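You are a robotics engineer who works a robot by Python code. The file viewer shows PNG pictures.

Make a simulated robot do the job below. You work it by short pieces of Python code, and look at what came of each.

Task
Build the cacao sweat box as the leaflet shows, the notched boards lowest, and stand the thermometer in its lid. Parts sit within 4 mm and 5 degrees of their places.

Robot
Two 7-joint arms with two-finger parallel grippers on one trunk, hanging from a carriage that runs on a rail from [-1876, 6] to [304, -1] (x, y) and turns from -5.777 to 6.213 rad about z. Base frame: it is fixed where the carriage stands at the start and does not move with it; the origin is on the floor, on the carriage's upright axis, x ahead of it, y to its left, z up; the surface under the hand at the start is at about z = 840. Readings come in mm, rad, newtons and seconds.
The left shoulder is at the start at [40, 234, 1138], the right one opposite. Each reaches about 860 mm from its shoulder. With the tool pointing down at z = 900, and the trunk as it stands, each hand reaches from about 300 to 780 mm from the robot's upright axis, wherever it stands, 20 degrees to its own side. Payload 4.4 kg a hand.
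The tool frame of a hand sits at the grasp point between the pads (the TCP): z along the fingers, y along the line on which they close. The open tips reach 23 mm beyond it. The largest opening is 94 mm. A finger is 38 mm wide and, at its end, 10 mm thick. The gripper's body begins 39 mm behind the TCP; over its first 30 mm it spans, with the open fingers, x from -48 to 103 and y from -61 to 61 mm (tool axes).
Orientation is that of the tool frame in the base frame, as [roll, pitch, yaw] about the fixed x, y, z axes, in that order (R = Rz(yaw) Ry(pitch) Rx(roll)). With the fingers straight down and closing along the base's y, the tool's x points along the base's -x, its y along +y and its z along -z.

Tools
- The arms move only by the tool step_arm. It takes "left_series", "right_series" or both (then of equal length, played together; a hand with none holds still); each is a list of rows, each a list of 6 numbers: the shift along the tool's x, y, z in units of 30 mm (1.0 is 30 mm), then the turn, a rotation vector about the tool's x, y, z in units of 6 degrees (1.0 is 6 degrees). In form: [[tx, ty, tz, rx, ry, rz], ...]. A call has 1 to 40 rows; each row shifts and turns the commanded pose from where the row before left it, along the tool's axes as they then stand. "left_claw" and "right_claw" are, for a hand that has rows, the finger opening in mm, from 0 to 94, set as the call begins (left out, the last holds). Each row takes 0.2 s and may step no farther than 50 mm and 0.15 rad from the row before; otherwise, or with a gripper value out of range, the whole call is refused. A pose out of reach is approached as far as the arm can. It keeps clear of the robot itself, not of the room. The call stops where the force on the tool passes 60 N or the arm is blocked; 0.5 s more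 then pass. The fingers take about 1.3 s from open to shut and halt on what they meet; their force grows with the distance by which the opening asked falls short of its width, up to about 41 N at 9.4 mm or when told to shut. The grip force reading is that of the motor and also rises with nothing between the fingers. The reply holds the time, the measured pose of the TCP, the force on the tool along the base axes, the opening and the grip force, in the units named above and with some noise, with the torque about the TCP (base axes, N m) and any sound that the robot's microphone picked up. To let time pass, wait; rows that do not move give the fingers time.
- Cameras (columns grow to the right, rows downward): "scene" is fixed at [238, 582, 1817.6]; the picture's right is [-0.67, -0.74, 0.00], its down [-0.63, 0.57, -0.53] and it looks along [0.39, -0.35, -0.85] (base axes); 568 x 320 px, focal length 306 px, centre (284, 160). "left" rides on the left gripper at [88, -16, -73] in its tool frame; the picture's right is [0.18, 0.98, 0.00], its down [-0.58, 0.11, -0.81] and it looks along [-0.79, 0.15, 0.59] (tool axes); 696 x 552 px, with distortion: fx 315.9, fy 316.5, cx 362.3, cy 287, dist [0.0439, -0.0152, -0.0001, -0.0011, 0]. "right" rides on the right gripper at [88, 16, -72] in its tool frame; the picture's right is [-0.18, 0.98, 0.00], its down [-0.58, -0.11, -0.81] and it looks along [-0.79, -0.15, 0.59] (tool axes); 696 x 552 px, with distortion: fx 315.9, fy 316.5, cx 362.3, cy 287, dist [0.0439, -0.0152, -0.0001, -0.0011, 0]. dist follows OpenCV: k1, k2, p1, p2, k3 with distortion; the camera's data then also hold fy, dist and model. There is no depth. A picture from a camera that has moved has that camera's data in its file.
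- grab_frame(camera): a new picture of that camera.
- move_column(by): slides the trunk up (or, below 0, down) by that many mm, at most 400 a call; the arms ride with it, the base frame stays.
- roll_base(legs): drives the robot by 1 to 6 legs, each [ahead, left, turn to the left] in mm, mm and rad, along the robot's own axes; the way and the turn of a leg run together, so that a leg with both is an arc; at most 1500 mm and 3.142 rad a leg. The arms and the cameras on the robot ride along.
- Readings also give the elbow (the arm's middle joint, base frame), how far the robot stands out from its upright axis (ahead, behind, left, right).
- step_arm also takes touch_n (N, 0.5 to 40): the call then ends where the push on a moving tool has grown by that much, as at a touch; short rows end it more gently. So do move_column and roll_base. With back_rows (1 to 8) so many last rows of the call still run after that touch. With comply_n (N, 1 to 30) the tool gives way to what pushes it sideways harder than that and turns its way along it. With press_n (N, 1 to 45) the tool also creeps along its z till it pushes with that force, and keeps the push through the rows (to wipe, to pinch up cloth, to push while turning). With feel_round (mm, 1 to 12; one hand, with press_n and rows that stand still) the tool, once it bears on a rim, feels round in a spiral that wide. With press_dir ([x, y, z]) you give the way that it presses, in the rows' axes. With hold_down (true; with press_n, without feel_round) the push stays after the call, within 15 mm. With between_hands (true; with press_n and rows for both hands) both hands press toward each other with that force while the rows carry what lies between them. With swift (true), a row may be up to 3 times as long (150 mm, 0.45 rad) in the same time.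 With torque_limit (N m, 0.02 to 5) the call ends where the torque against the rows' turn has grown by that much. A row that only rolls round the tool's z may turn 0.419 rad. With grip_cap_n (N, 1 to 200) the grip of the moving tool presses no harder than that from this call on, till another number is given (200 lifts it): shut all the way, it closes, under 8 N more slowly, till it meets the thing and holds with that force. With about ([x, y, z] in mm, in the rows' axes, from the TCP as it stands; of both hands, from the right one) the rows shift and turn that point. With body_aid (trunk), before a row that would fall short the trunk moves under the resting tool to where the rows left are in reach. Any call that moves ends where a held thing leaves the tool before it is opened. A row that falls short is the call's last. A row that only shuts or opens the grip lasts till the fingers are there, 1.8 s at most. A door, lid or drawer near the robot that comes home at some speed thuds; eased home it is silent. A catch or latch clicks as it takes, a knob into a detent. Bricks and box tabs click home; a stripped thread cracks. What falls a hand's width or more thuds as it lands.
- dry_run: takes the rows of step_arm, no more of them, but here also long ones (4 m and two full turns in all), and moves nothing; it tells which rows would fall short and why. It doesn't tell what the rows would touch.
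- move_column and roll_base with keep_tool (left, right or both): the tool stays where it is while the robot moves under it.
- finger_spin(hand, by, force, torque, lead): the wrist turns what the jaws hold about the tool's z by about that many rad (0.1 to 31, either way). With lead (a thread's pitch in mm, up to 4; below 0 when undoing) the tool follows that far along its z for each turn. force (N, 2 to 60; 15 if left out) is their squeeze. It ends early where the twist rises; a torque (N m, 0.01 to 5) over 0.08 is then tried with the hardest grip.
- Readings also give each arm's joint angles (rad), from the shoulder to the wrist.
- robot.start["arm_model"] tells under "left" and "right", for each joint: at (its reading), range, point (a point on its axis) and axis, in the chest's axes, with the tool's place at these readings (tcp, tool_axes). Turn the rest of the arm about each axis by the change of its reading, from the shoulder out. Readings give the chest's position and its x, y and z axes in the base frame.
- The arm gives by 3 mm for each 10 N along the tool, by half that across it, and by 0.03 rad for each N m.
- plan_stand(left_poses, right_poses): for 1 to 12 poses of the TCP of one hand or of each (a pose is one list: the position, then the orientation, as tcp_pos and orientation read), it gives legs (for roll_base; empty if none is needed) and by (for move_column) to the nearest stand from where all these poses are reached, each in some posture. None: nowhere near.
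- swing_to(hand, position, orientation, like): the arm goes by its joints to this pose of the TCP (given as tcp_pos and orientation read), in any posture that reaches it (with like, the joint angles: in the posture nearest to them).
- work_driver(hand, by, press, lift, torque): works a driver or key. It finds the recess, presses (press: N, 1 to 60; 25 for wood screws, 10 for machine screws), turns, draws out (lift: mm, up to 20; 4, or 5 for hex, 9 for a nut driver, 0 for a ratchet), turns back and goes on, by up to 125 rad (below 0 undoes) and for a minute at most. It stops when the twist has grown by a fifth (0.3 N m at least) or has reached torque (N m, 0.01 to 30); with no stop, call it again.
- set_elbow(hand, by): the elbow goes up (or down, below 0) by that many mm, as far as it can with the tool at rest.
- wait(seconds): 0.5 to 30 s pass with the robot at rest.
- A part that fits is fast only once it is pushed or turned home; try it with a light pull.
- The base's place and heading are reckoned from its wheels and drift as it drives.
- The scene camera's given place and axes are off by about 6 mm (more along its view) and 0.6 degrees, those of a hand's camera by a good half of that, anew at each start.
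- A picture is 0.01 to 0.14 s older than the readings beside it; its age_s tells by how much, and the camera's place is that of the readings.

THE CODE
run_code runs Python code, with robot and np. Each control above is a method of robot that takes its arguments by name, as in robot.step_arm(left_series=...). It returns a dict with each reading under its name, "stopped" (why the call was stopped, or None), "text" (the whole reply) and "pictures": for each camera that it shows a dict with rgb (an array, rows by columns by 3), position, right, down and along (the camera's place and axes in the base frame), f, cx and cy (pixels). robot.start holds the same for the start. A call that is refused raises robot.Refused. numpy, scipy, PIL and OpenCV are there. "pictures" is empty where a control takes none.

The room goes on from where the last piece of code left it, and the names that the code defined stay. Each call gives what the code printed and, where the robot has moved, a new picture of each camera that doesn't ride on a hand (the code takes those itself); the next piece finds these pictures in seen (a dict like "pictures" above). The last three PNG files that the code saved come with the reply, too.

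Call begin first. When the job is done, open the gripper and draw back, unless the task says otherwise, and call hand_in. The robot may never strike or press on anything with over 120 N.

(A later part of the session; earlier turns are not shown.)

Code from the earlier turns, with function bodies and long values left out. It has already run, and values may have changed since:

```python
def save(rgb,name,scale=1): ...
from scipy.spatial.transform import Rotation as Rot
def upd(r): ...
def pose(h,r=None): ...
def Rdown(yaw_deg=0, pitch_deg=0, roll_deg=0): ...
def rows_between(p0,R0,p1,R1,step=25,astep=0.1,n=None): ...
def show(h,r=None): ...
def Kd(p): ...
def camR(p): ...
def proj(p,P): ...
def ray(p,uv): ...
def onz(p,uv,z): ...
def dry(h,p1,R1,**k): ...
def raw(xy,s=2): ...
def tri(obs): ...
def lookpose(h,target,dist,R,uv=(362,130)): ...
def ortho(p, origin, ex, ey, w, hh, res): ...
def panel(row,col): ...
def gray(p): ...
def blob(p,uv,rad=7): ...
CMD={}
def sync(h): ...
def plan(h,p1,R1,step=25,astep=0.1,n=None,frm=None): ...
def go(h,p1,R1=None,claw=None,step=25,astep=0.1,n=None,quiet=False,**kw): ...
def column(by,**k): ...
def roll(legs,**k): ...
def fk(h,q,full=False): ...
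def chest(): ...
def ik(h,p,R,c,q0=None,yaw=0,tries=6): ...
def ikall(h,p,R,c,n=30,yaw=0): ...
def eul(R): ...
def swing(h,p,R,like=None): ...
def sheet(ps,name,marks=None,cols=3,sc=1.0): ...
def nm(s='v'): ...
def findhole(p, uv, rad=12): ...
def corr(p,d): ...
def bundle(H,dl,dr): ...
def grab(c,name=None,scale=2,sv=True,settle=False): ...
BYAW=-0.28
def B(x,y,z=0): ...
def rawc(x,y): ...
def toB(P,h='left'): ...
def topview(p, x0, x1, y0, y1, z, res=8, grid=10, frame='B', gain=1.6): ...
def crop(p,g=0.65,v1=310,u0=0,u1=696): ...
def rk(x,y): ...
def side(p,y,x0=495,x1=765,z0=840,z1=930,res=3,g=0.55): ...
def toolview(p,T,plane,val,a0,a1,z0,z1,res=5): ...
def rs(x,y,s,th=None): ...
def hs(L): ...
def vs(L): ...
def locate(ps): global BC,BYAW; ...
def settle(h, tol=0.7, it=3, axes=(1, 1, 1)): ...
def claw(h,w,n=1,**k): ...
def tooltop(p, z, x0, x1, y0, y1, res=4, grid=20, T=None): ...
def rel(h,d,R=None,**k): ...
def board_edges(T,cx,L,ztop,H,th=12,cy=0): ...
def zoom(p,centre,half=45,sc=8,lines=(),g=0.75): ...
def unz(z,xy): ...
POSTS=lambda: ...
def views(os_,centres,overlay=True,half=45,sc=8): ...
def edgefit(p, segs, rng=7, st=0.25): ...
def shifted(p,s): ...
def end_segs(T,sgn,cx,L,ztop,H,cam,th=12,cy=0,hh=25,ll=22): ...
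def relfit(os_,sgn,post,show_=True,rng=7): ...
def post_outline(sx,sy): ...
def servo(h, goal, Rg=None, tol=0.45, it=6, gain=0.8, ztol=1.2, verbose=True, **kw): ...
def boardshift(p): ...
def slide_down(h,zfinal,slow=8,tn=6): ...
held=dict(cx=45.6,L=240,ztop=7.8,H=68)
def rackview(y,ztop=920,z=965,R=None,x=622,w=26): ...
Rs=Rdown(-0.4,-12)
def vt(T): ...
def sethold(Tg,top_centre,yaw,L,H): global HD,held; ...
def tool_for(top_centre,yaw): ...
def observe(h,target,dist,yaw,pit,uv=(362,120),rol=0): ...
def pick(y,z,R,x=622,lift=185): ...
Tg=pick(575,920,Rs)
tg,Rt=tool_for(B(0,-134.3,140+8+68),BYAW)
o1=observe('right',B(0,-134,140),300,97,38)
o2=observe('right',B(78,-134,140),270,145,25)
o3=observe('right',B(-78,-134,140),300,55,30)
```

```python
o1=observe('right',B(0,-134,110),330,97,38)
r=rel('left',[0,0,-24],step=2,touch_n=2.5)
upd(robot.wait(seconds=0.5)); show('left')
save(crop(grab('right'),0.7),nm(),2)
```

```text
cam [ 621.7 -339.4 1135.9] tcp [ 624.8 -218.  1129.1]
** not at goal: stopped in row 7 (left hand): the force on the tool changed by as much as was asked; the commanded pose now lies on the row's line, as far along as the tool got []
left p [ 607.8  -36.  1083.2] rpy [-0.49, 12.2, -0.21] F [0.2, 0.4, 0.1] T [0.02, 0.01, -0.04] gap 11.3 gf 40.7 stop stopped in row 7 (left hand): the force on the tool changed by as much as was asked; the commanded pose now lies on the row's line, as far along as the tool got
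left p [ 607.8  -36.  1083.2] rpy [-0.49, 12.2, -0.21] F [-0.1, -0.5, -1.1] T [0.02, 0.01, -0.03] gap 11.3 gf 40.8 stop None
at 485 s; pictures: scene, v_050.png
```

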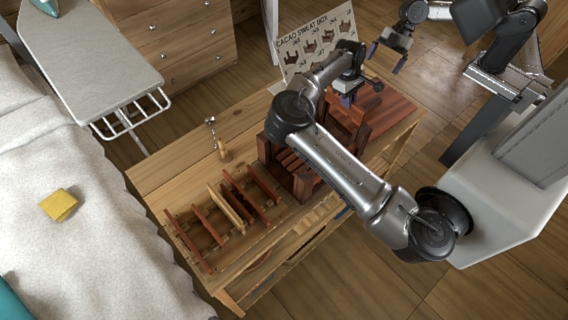

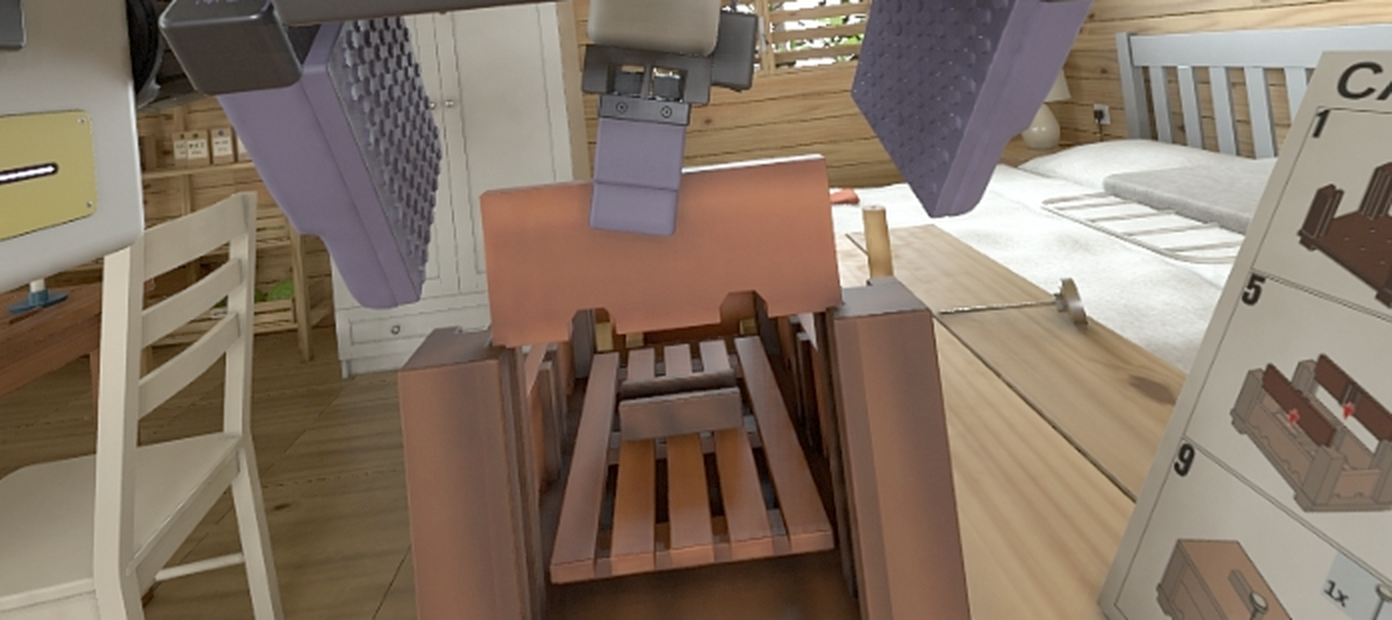

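```python
CMD['left']=(np.array([605.4,-36,1083.2]),Rt)
def go(h,p1,R1=None,claw=None,step=25,astep=0.1,n=None,quiet=False,**kw):
    p0,R0=CMD[h]; p1=np.array(p1,float)
    if R1 is None: R1=R0
    rows=plan(h,p1,R1,step,astep,n)
    while rows:
        a={h+'_series':rows[:40]}; rows=rows[40:]
        if claw is not None: a[h+'_claw']=claw
        a.update(kw)
        r=upd(robot.step_arm(**a))
        if r['stopped']: break
    p,R=pose(h)
    if r['stopped'] and "row's line" in r['stopped'] and np.linalg.norm(p1-p0)>0.1:
        d=p1-p0; s=np.clip((p-p0)@d/(d@d),0,1)
        CMD[h]=(p0+s*d,R0@Rot.from_rotvec(s*Rot.from_matrix(R0.T@R1).as_rotvec()).as_matrix()); print('** touch'); r['stopped']='touch'
    elif r['stopped'] or np.linalg.norm(p-p1)>8 or np.linalg.norm(Rot.from_matrix(R.T@R1).as_rotvec())>0.04:
        sync(h); print('** not at goal:',r['stopped'],[l for l in r['text'].split('\n') if ':' not in l or 'short' in l])
    else: CMD[h]=(p1,R1)
    if not quiet: show(h)
    return r
rel('left',[0,0,4],step=2,quiet=True)
rel('left',[-1.8,0,0],step=2)
r=rel('left',[0,0,-20],step=2,touch_n=2.5)
upd(robot.wait(seconds=0.5)); show('left')
save(crop(grab('right'),0.7),nm(),2)
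```

```text
left p [ 607.   -35.8 1087.6] rpy [-0.49, 12.2, -0.21] F [-0.5, 0.2, -0.8] T [0.01, -0.03, -0.01] gap 11.3 gf 40.9 stop None
left p [ 603.8  -36.8 1066.2] rpy [-0.49, 12.2, -0.21] F [0.6, 0.1, -1.1] T [-0.01, -0.03, -0.02] gap 11.3 gf 41.1 stop None
left p [ 603.8  -36.9 1066.2] rpy [-0.49, 12.2, -0.21] F [0.1, -1.2, -0.5] T [0.02, -0.02, -0.04] gap 11.3 gf 41.3 stop None
at 489 s; pictures: scene, v_051.png
```

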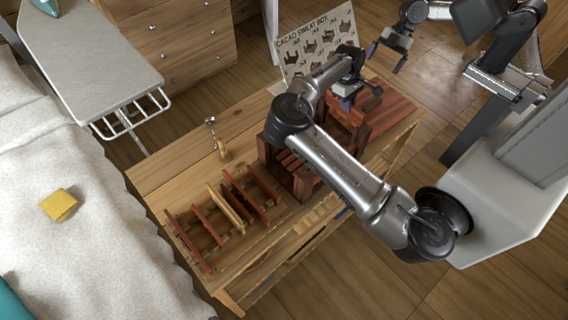

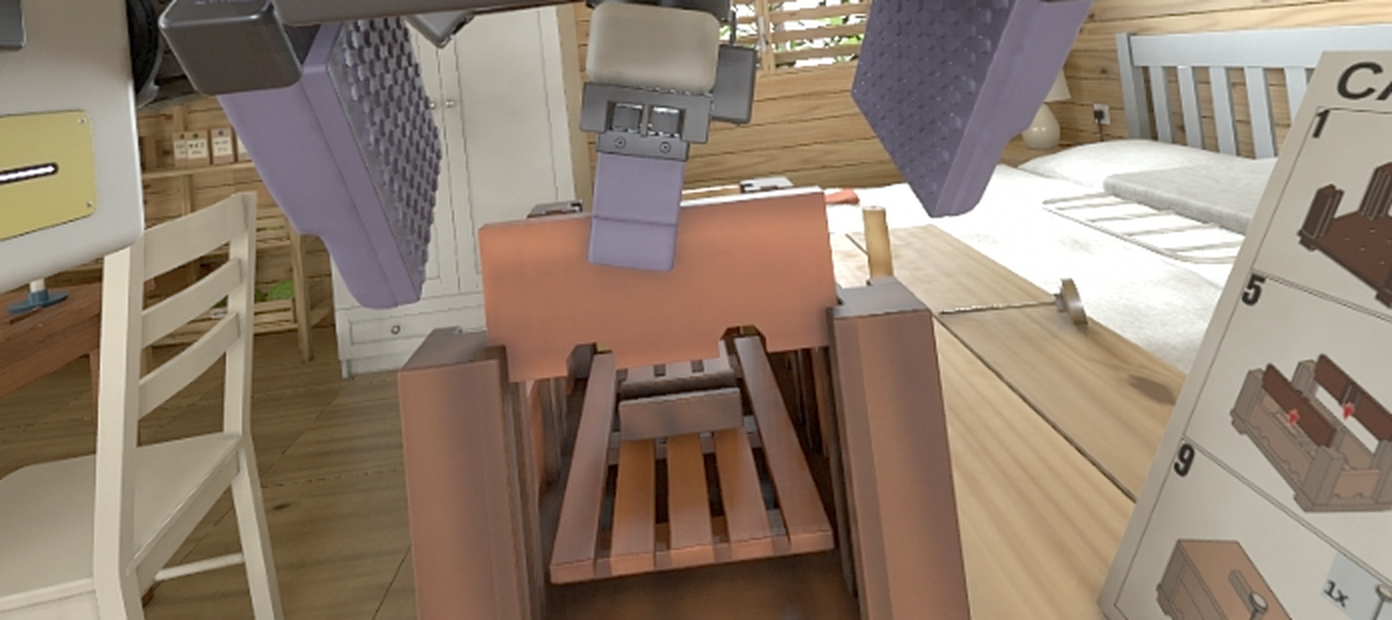

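```python
rel('left',[1,0.5,-30],step=4,touch_n=6,quiet=True)
ok=slide_down('left',944.5)
save(crop(grab('right'),0.7),nm(),2)
```

```text
left p [605.2 -36.  952.8] rpy [-0.49, 12.32, -0.21] F [-0.1, 0.3, -0.9] T [0.04, 0.03, -0.03] gap 11.3 gf 41.0 stop None
** touch
left p [605.1 -36.1 945.9] rpy [-0.44, 12.2, -0.21] F [-0.5, -0.2, 0.6] T [0.04, -0.03, -0.03] gap 11.3 gf 41.4 stop None
[0.05, -0.2, 0.4]
at 498 s; pictures: scene, v_052.png
```

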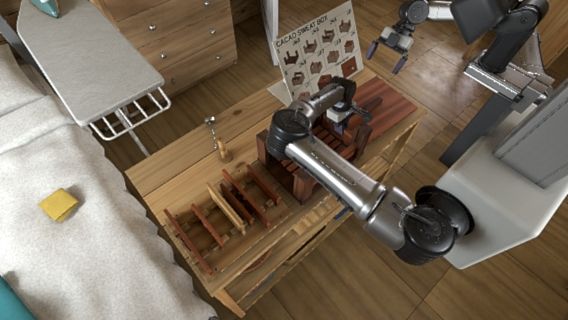

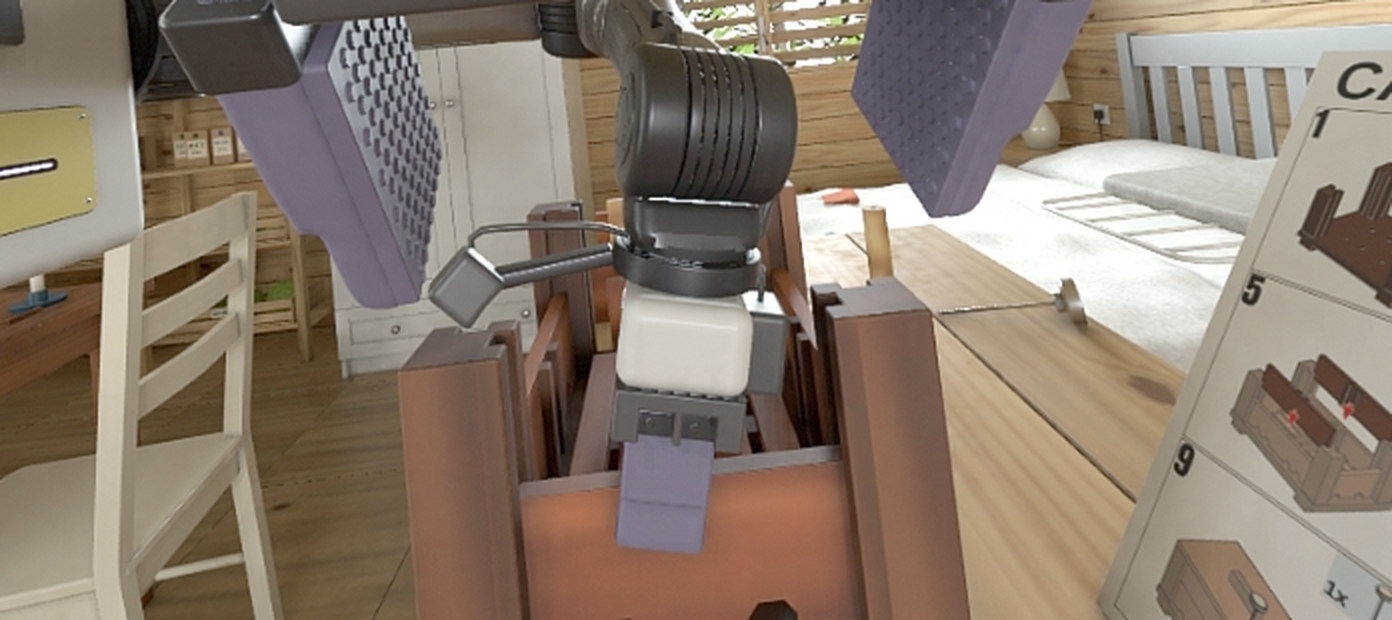

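```python
claw('left',28)
rel('left',[0,0,35],step=6,quiet=True,touch_n=5); rel('left',[0,0,130],quiet=True)
Rs2=Rdown(-0.4,-5)
go('left',[622,426,1110],Rs2,quiet=True)
p=rackview(426,R=Rs2,z=962)
```

```text
left p [605.1 -36.1 945.9] rpy [-0.44, 12.2, -0.21] F [1.0, 0.9, 0.6] T [0.01, 0.01, 0.0] gap 28.2 gf 0.1 stop None
left p [624.2 423.8 961.3] rpy [-0.38, 5.04, -0.44] F [0.2, 0.4, 1.0] T [0.0, -0.02, -0.04] gap 25.8 gf 0.0 stop None
at 512 s; pictures: scene, v_053.png
```

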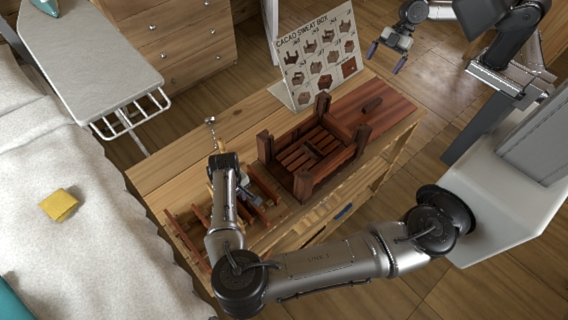

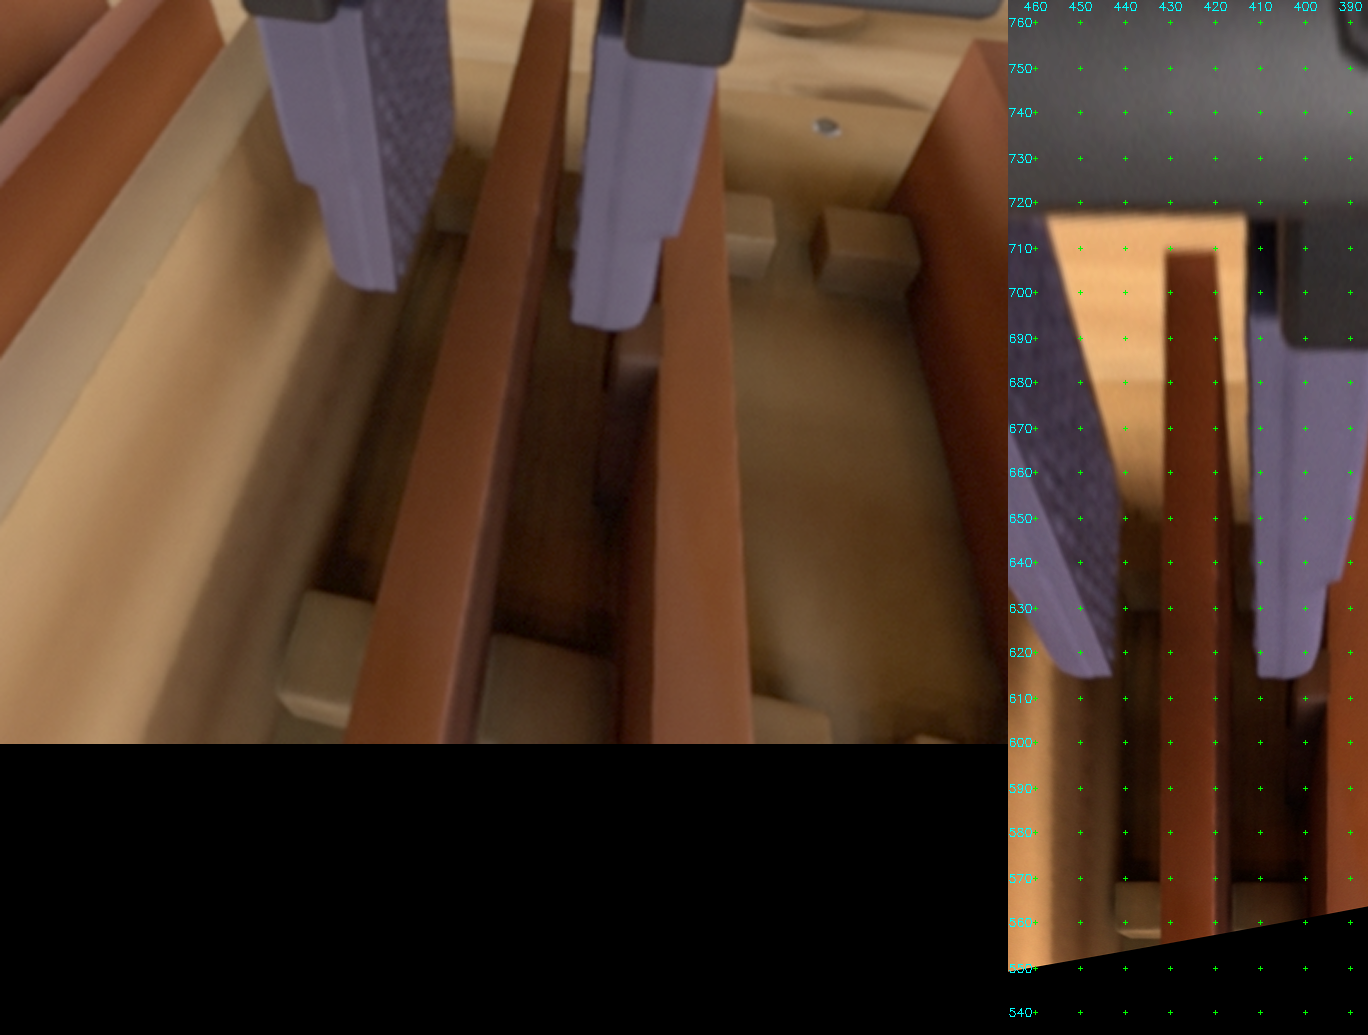

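```python
claw('left',21)
Tg=pick(426.5,930.5,Rs2)
```

```text
left p [624.2 423.6 961.1] rpy [-0.38, 5.04, -0.44] F [-0.8, 0.3, -0.4] T [0.01, 0.04, 0.02] gap 20.7 gf 0.1 stop None
** touch
left p [624.  424.8 932.4] rpy [-0.38, 4.93, -0.44] F [0.1, -0.4, 0.3] T [0.04, -0.02, 0.0] gap 20.7 gf 0.1 stop touch
left p [622.5 424.9 932. ] rpy [-0.38, 4.93, -0.44] F [-0.4, -1.3, 0.2] T [0.0, -0.02, -0.02] gap 20.7 gf 0.1 stop None
left p [622.5 424.9 932. ] rpy [-0.38, 4.93, -0.44] F [0.5, -0.1, 0.8] T [0.02, 0.01, -0.01] gap 11.4 gf 40.6 stop None
[-0.36, 0.29, 0.29]
left p [ 621.7  428.2 1115.5] rpy [-0.38, 5.04, -0.44] F [0.3, -0.5, -1.5] T [-0.03, 0.0, -0.03] gap 11.3 gf 41.2 stop None
[0.09, -0.35, -0.72]
at 524 s; pictures: scene
```

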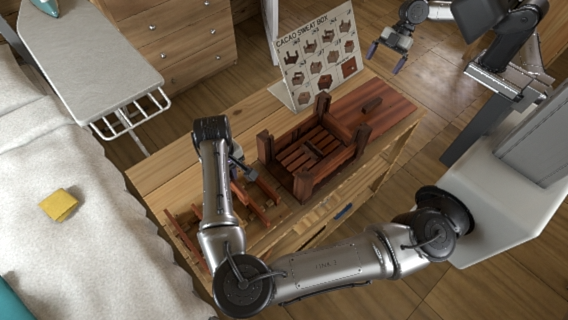

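```python
sethold(Tg,[629.7,Tg[0][1],920],-0.44,160,68)
tg,Rt=tool_for(B(0,134.3,140+8+68),BYAW)
go('left',tg+[0,0,20],Rt,step=15,quiet=True); go('left',tg,Rt,step=5,touch_n=3)
go('right',[620,-120,1160],Rdown(97,35),quiet=True)
o1=observe('right',B(0,134,140),300,97,35)
save(crop(o1,0.7),nm(),2)
o2=observe('right',B(78,134,140),290,125,20)
if o2: E1=relfit([o1,o2],-1,(1,1))
go('right',[620,40,1170],Rdown(90,25),quiet=True)
o3=observe('right',B(-78,134,140),300,60,25)
if o3: E2=relfit([o1,o3],1,(-1,1))
show('left'); print(CMD['left'][0])
```

```text
left p [ 608.9  232.  1106. ] rpy [-1.01, 4.93, -0.49] F [-0.4, -0.3, -0.4] T [-0.02, 0.0, 0.03] gap 11.3 gf 41.2 stop None
cam [ 621.4  -39.8 1171.7] tcp [ 624.4   83.8 1153.7]
cam [ 789.4   43.7 1226.9] tcp [ 744.2  145.1 1180.5]
shifts [0.5 0. ] [-1.8  0. ]
shifts [0.2 0.5] [-1.8 -1.8]
model end [ 80.9 132.1 148.7] corr [ 1.6 -0.5 -0.2] => end in box frame [ 82.6 131.6 148.5] res px [-0.3 -0.4  0.1  0.5]
cam [ 393.9   37.6 1210.4] tcp [ 468.   130.5 1177.4]
shifts [0.  0.8] [ 0.2 -1. ]
shifts [ 1. -1.] [-0.8 -0.8]
model end [-79.1 132.6 148.7] corr [ 0.  -1.  -0.3] => end in box frame [-79.  131.6 148.4] res px [-0.   0.1 -0.  -0.1]
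left p [ 607.9  231.5 1105.1] rpy [-1.01, 4.93, -0.49] F [-1.3, -0.2, -1.7] T [-0.01, 0.04, 0.05] gap 11.3 gf 40.5 stop None
[ 607.   232.6 1104.4]
at 539 s; pictures: scene, v_054.png, v_055.png, v_056.png
```

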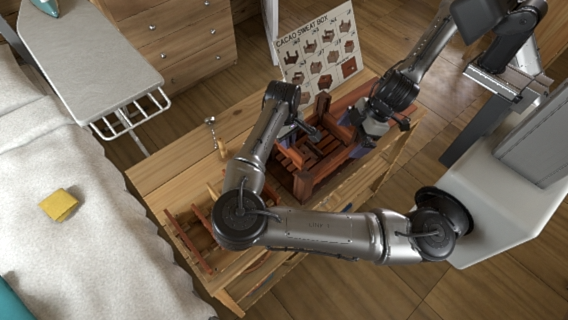

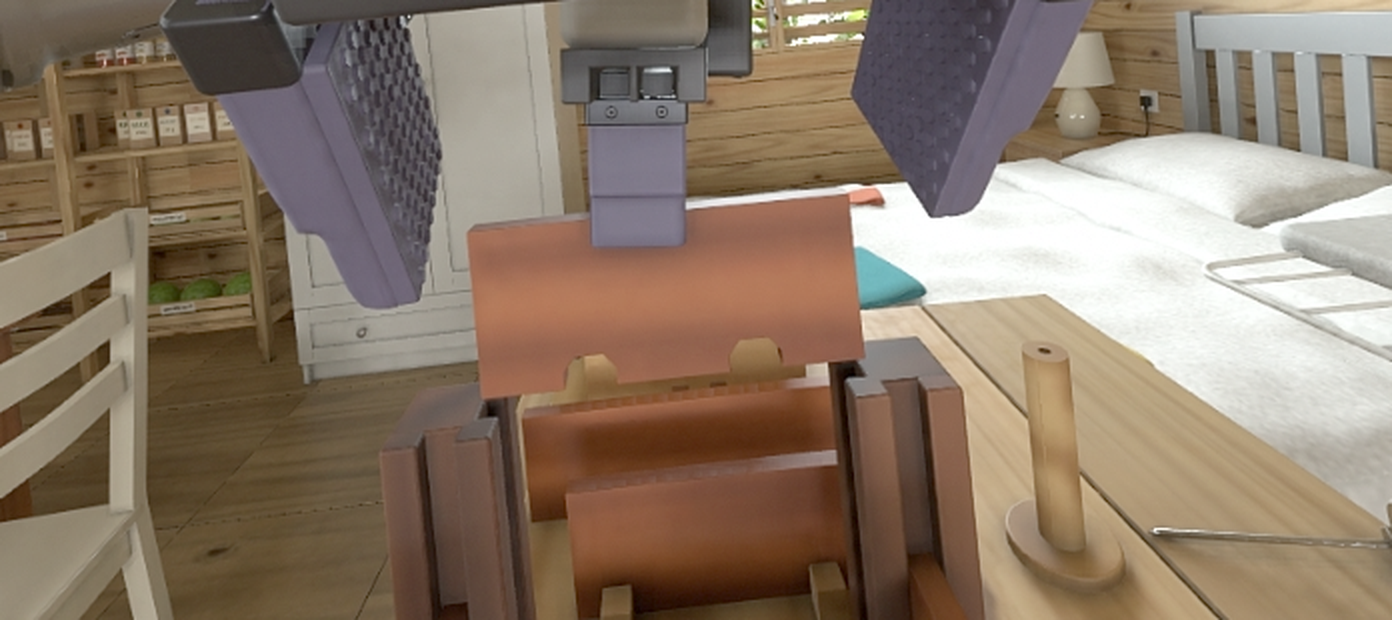

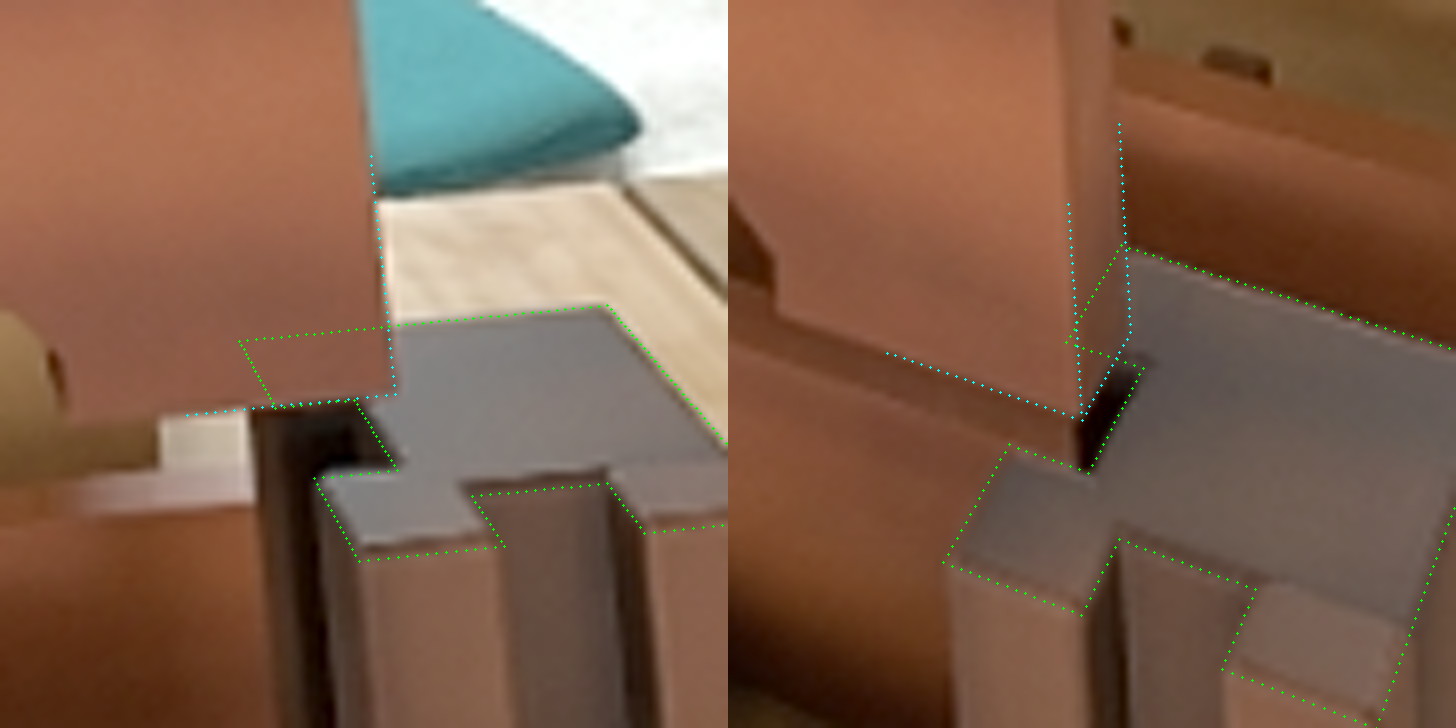

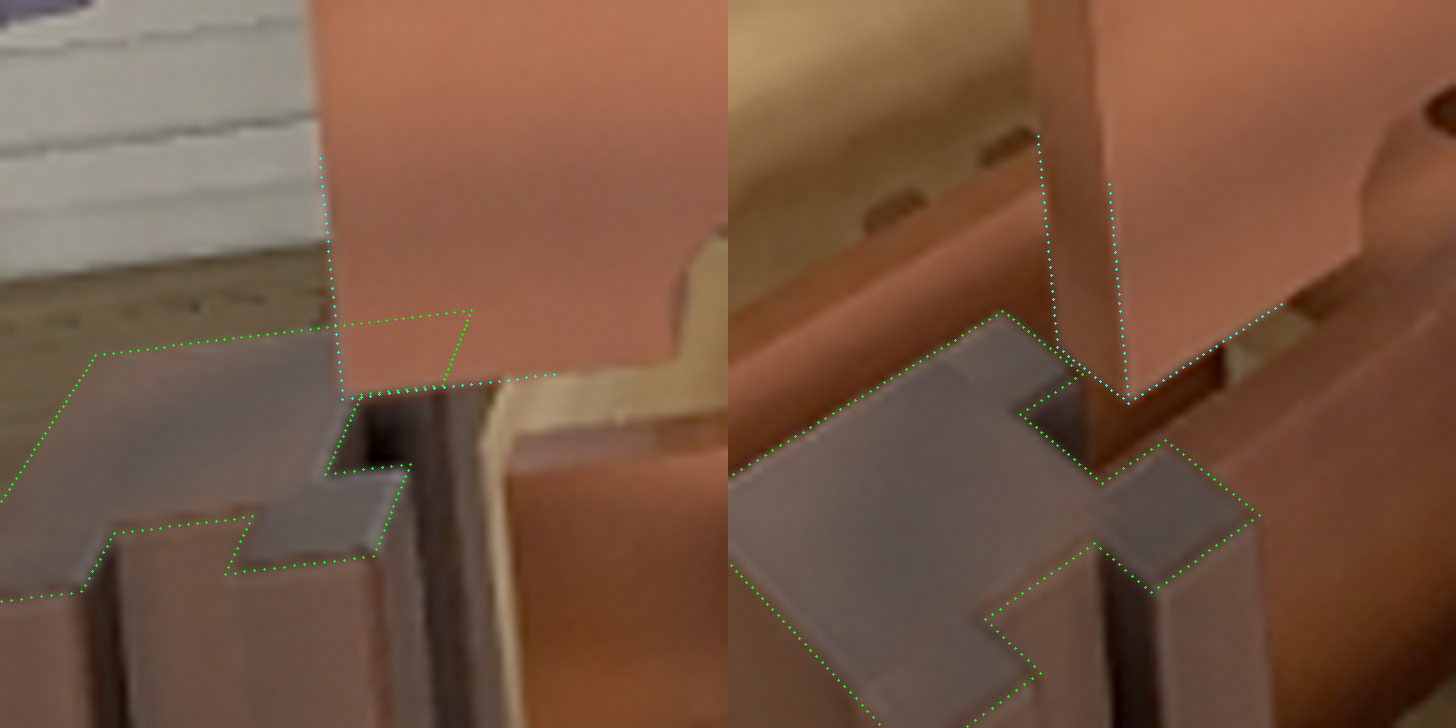

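```python
held['L']=161.5
def endB(sgn):
    T=vt(pose('left')); t,R=T; return toB(t+R@[sgn*held['L']/2,0,held['H']])
Eb=(endB(1)+endB(-1))/2; bias=np.array([1.8,131.6,148.5])-Eb; print(bias)
o1=observe('right',B(0,134,120),330,97,35)
rel('left',[-1.3,0.8,-2],Rdown(-0.3,-5),step=2,touch_n=2.5)
print((endB(1)+endB(-1))/2+bias)
r=rel('left',[0,0,-22],step=2,touch_n=2.5)
upd(robot.wait(seconds=0.5)); show('left'); print(endB(1)+bias,endB(-1)+bias)
save(crop(grab('right'),0.7),nm(),2)
```

```text
[ 0.9 -0.7 -0.2]
cam [ 619.5  -63.2 1163.6] tcp [ 625.2   57.7 1148.4]
left p [ 608.4  232.7 1102.8] rpy [-0.21, 4.98, -0.44] F [-0.2, -0.3, -1.3] T [0.01, 0.03, -0.02] gap 11.3 gf 41.4 stop None
[  2.2 133.9 146.2]
left p [ 608.2  233.4 1080.9] rpy [-0.21, 4.98, -0.44] F [0.2, -0.7, -0.4] T [-0.06, 0.01, -0.03] gap 11.3 gf 41.2 stop None
left p [ 608.3  233.5 1081.1] rpy [-0.32, 4.98, -0.44] F [-0.5, 0.1, -0.6] T [0.01, 0.0, 0.01] gap 11.3 gf 40.1 stop None
[-78.6 134.8 124.6] [ 82.9 134.3 124.4]
at 546 s; pictures: scene, v_057.png
```

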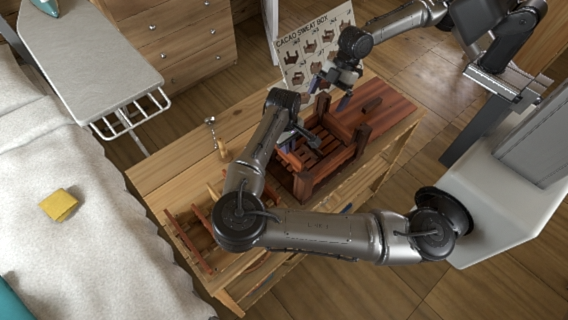

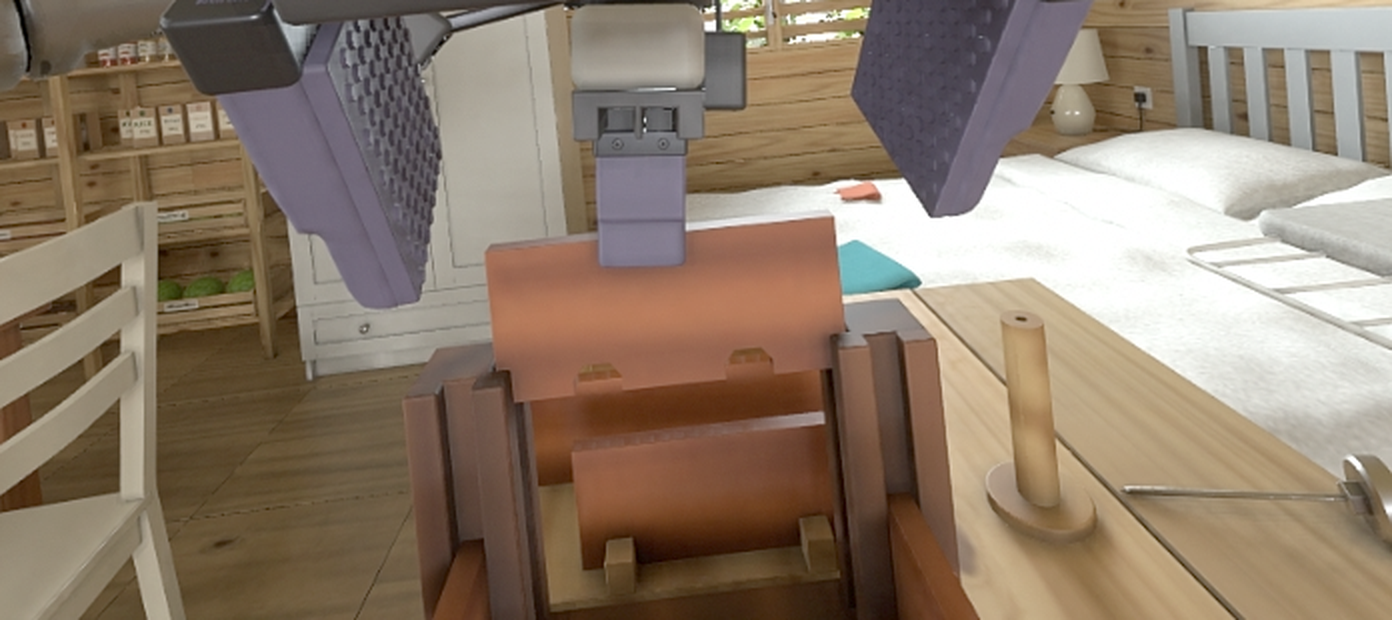

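```python
rel('left',[-1,0,-30],step=4,touch_n=6,quiet=True)
ok=slide_down('left',956.4)
save(crop(grab('right'),0.7),nm(),2)
```

```text
** touch
left p [ 605.7  232.1 1032.6] rpy [-0.21, 5.04, -0.26] F [0.8, 0.6, -1.2] T [0.09, 0.01, 0.06] gap 11.3 gf 41.3 stop touch
[-0.15, 1.61, -1.78]
at 550 s; pictures: scene, v_058.png
```

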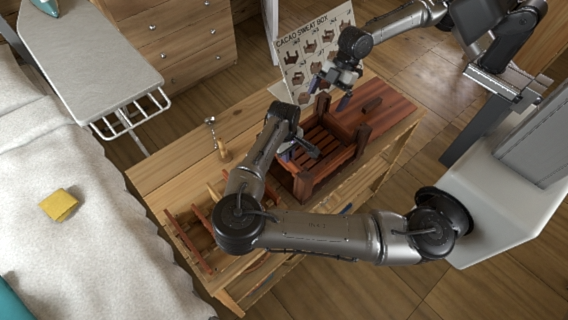

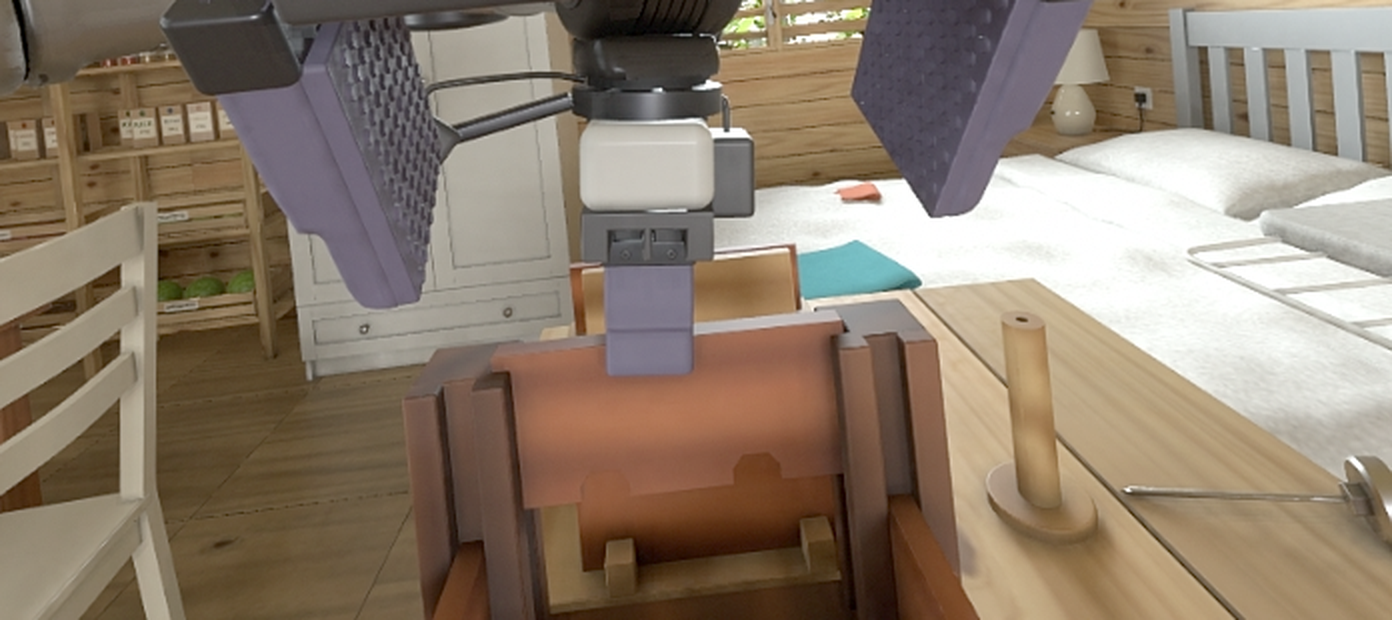

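```python
rel('left',[0.4,1.0,-8],step=3,touch_n=6)
ok=slide_down('left',956.4)
save(crop(grab('right'),0.7),nm(),2)
```

```text
left p [ 608.1  232.1 1025.9] rpy [-0.09, 4.93, -0.26] F [-0.8, 1.2, -0.7] T [0.09, 0.0, 0.12] gap 11.3 gf 40.9 stop None
left p [606.5 232.9 965.3] rpy [-0.21, 5.1, -0.49] F [0.3, 0.6, -1.1] T [0.06, -0.04, 0.06] gap 11.3 gf 41.4 stop None
** touch
left p [606.8 232.5 957.7] rpy [-0.21, 4.98, -0.49] F [0.5, 1.1, 0.3] T [-0.02, 0.0, 0.03] gap 11.3 gf 41.1 stop None
[-0.5, 0.25, 0.05]
at 558 s; pictures: scene, v_059.png
```

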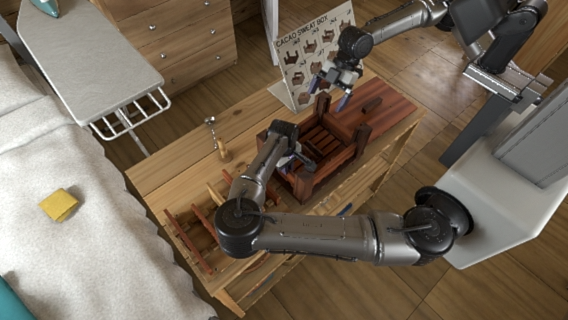

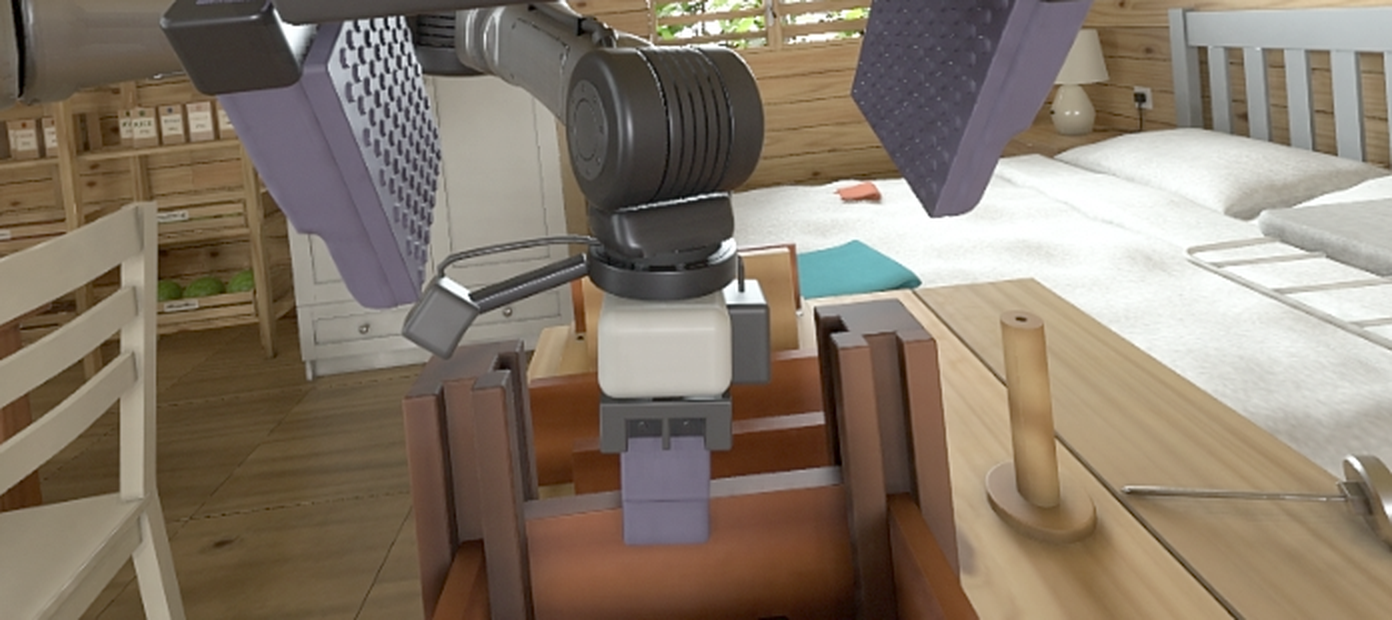

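```python
claw('left',28)
rel('left',[0,0,35],step=6,quiet=True,touch_n=5); rel('left',[0,0,120],quiet=True)
Rk=Rdown(-0.4,0)
go('left',[674.5,388.7,1110],Rk,quiet=True)
go('right',[600,40,1190],Rdown(90,0),quiet=True)
o=observe('right',B(0,0,68),380,90,-18,(362,110))
save(crop(o,0.7),nm(),2)
save(topview(o,-130,130,-170,170,68,4,grid=20,gain=1.4),nm())
go('right',[600,-200,1190],Rdown(90,20),quiet=True)
p=rackview(388.7,R=Rk,x=674.5,z=958)
```

```text
left p [606.8 232.5 957.7] rpy [-0.21, 4.98, -0.49] F [-0.1, 0.9, -0.4] T [-0.03, -0.01, -0.02] gap 28.2 gf 0.0 stop None
cam [ 578.3   52.9 1328.7] tcp [ 600.7  117.2 1226. ]
left p [674.  384.7 956.9] rpy [-0.38, 0.17, -0.49] F [0.6, 0.4, 1.1] T [-0.01, 0.02, 0.0] gap 25.7 gf 0.0 stop None
at 576 s; pictures: scene, v_060.png, v_061.png, v_062.png
```

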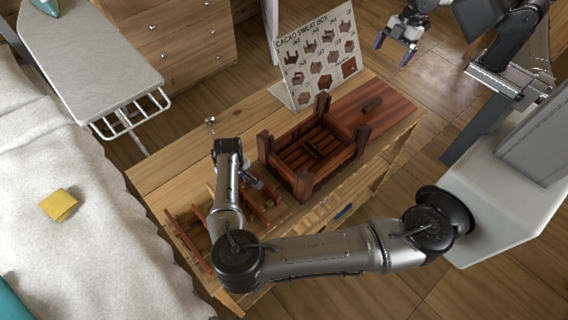

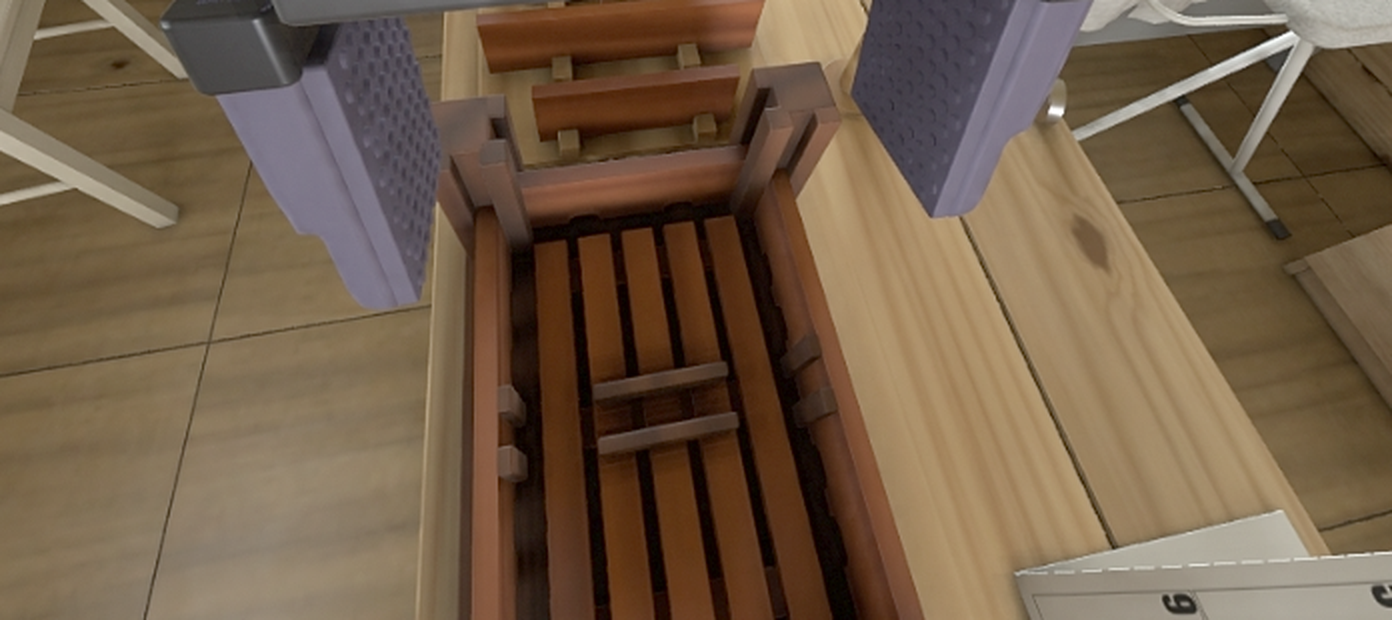

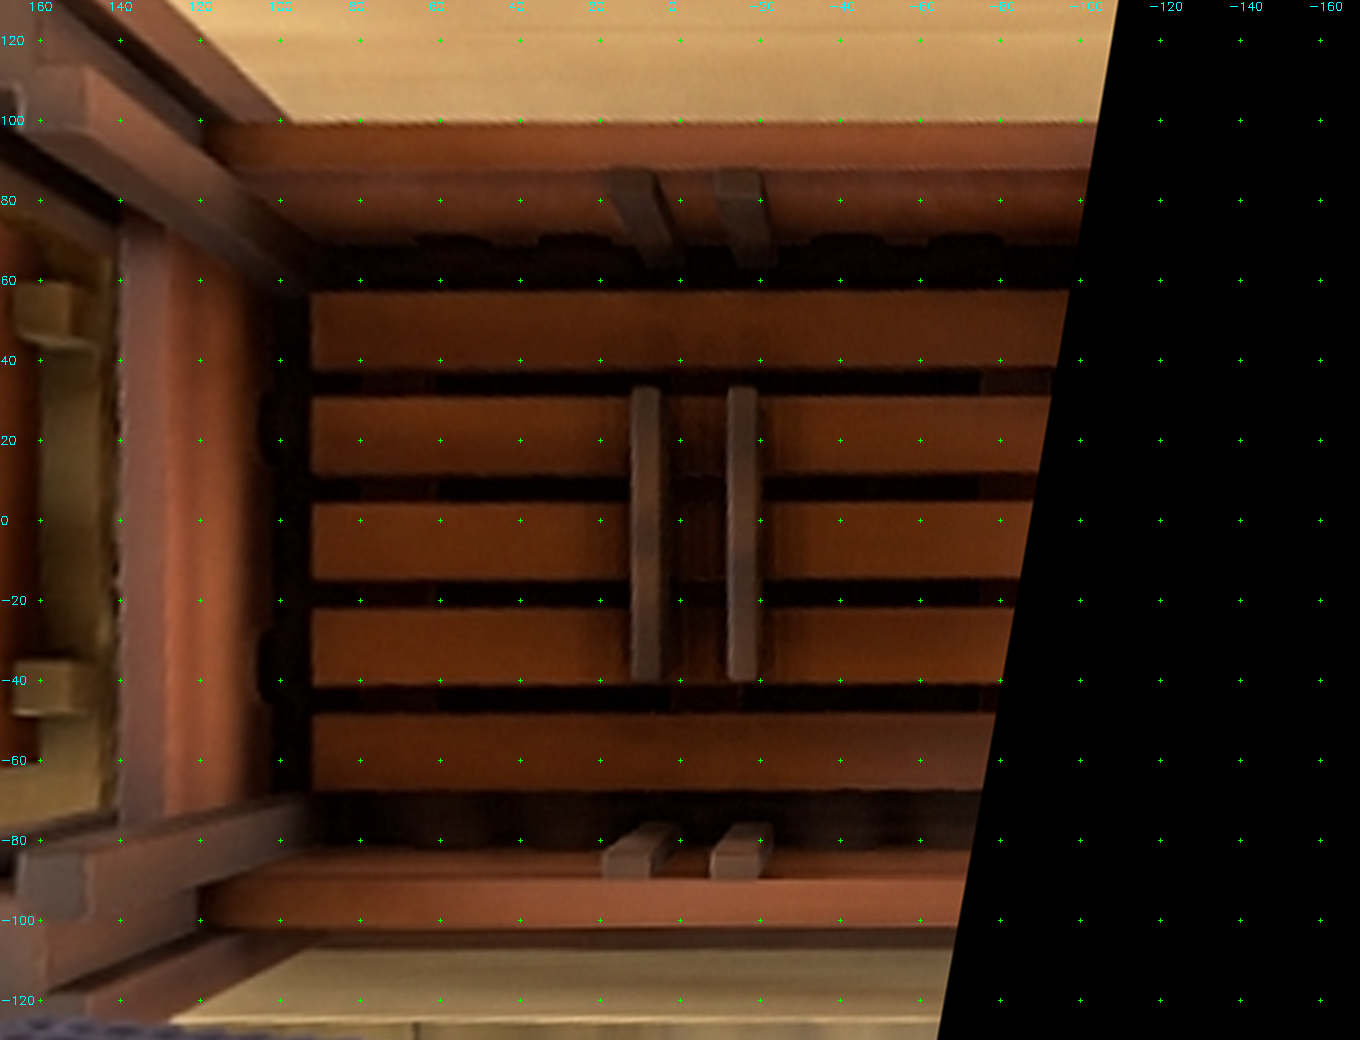

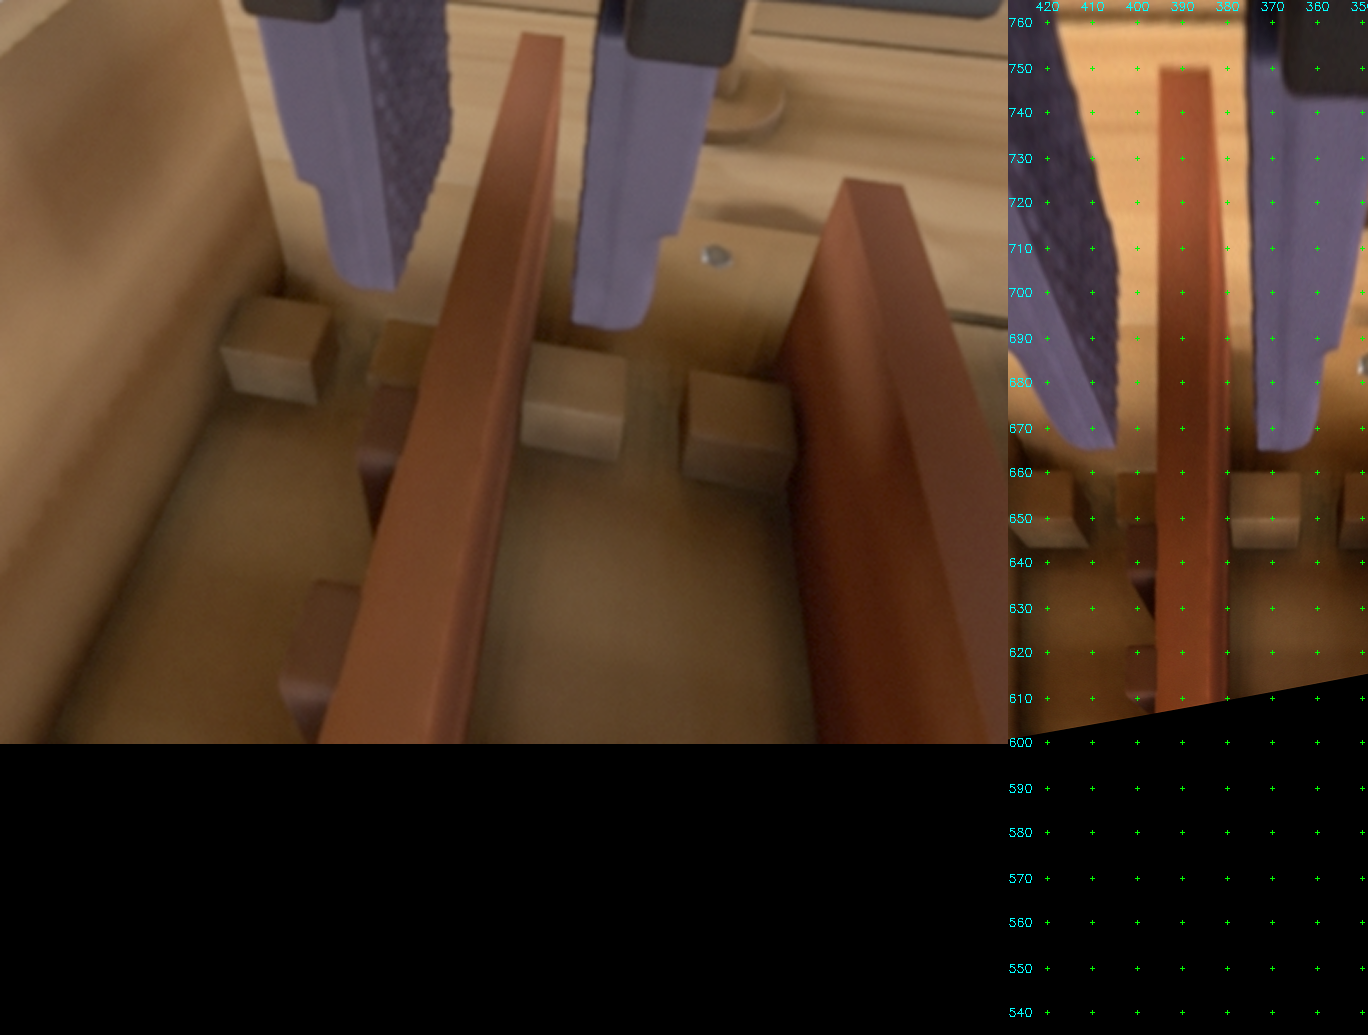

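```python
CMD['left']=(CMD['left'][0]+[1.2,-1.5,0],CMD['left'][1])
Tg=pick(389.8,912,Rk,x=675,lift=200)
p=grab('left'); save(tooltop(p,920-Tg[0][2] if False else Tg[0][2]-920,-60,75,-25,25,6,10),nm())
```

```text
left p [674.8 388.7 911.4] rpy [-0.38, 0.17, -0.38] F [0.0, -0.9, 0.4] T [-0.02, -0.01, 0.01] gap 25.7 gf 0.0 stop None
left p [674.9 388.9 911.2] rpy [-0.38, 0.17, -0.38] F [-0.5, -0.3, 0.6] T [0.01, -0.02, -0.02] gap 11.7 gf 40.6 stop None
[-0.24, 0.13, 0.43]
left p [ 674.5  390.8 1112.9] rpy [-0.38, 0.06, -0.38] F [0.1, 1.1, -1.4] T [0.0, -0.04, -0.04] gap 11.6 gf 40.9 stop None
[0.42, 0.07, -1.26]
at 587 s; pictures: scene, v_063.png
```

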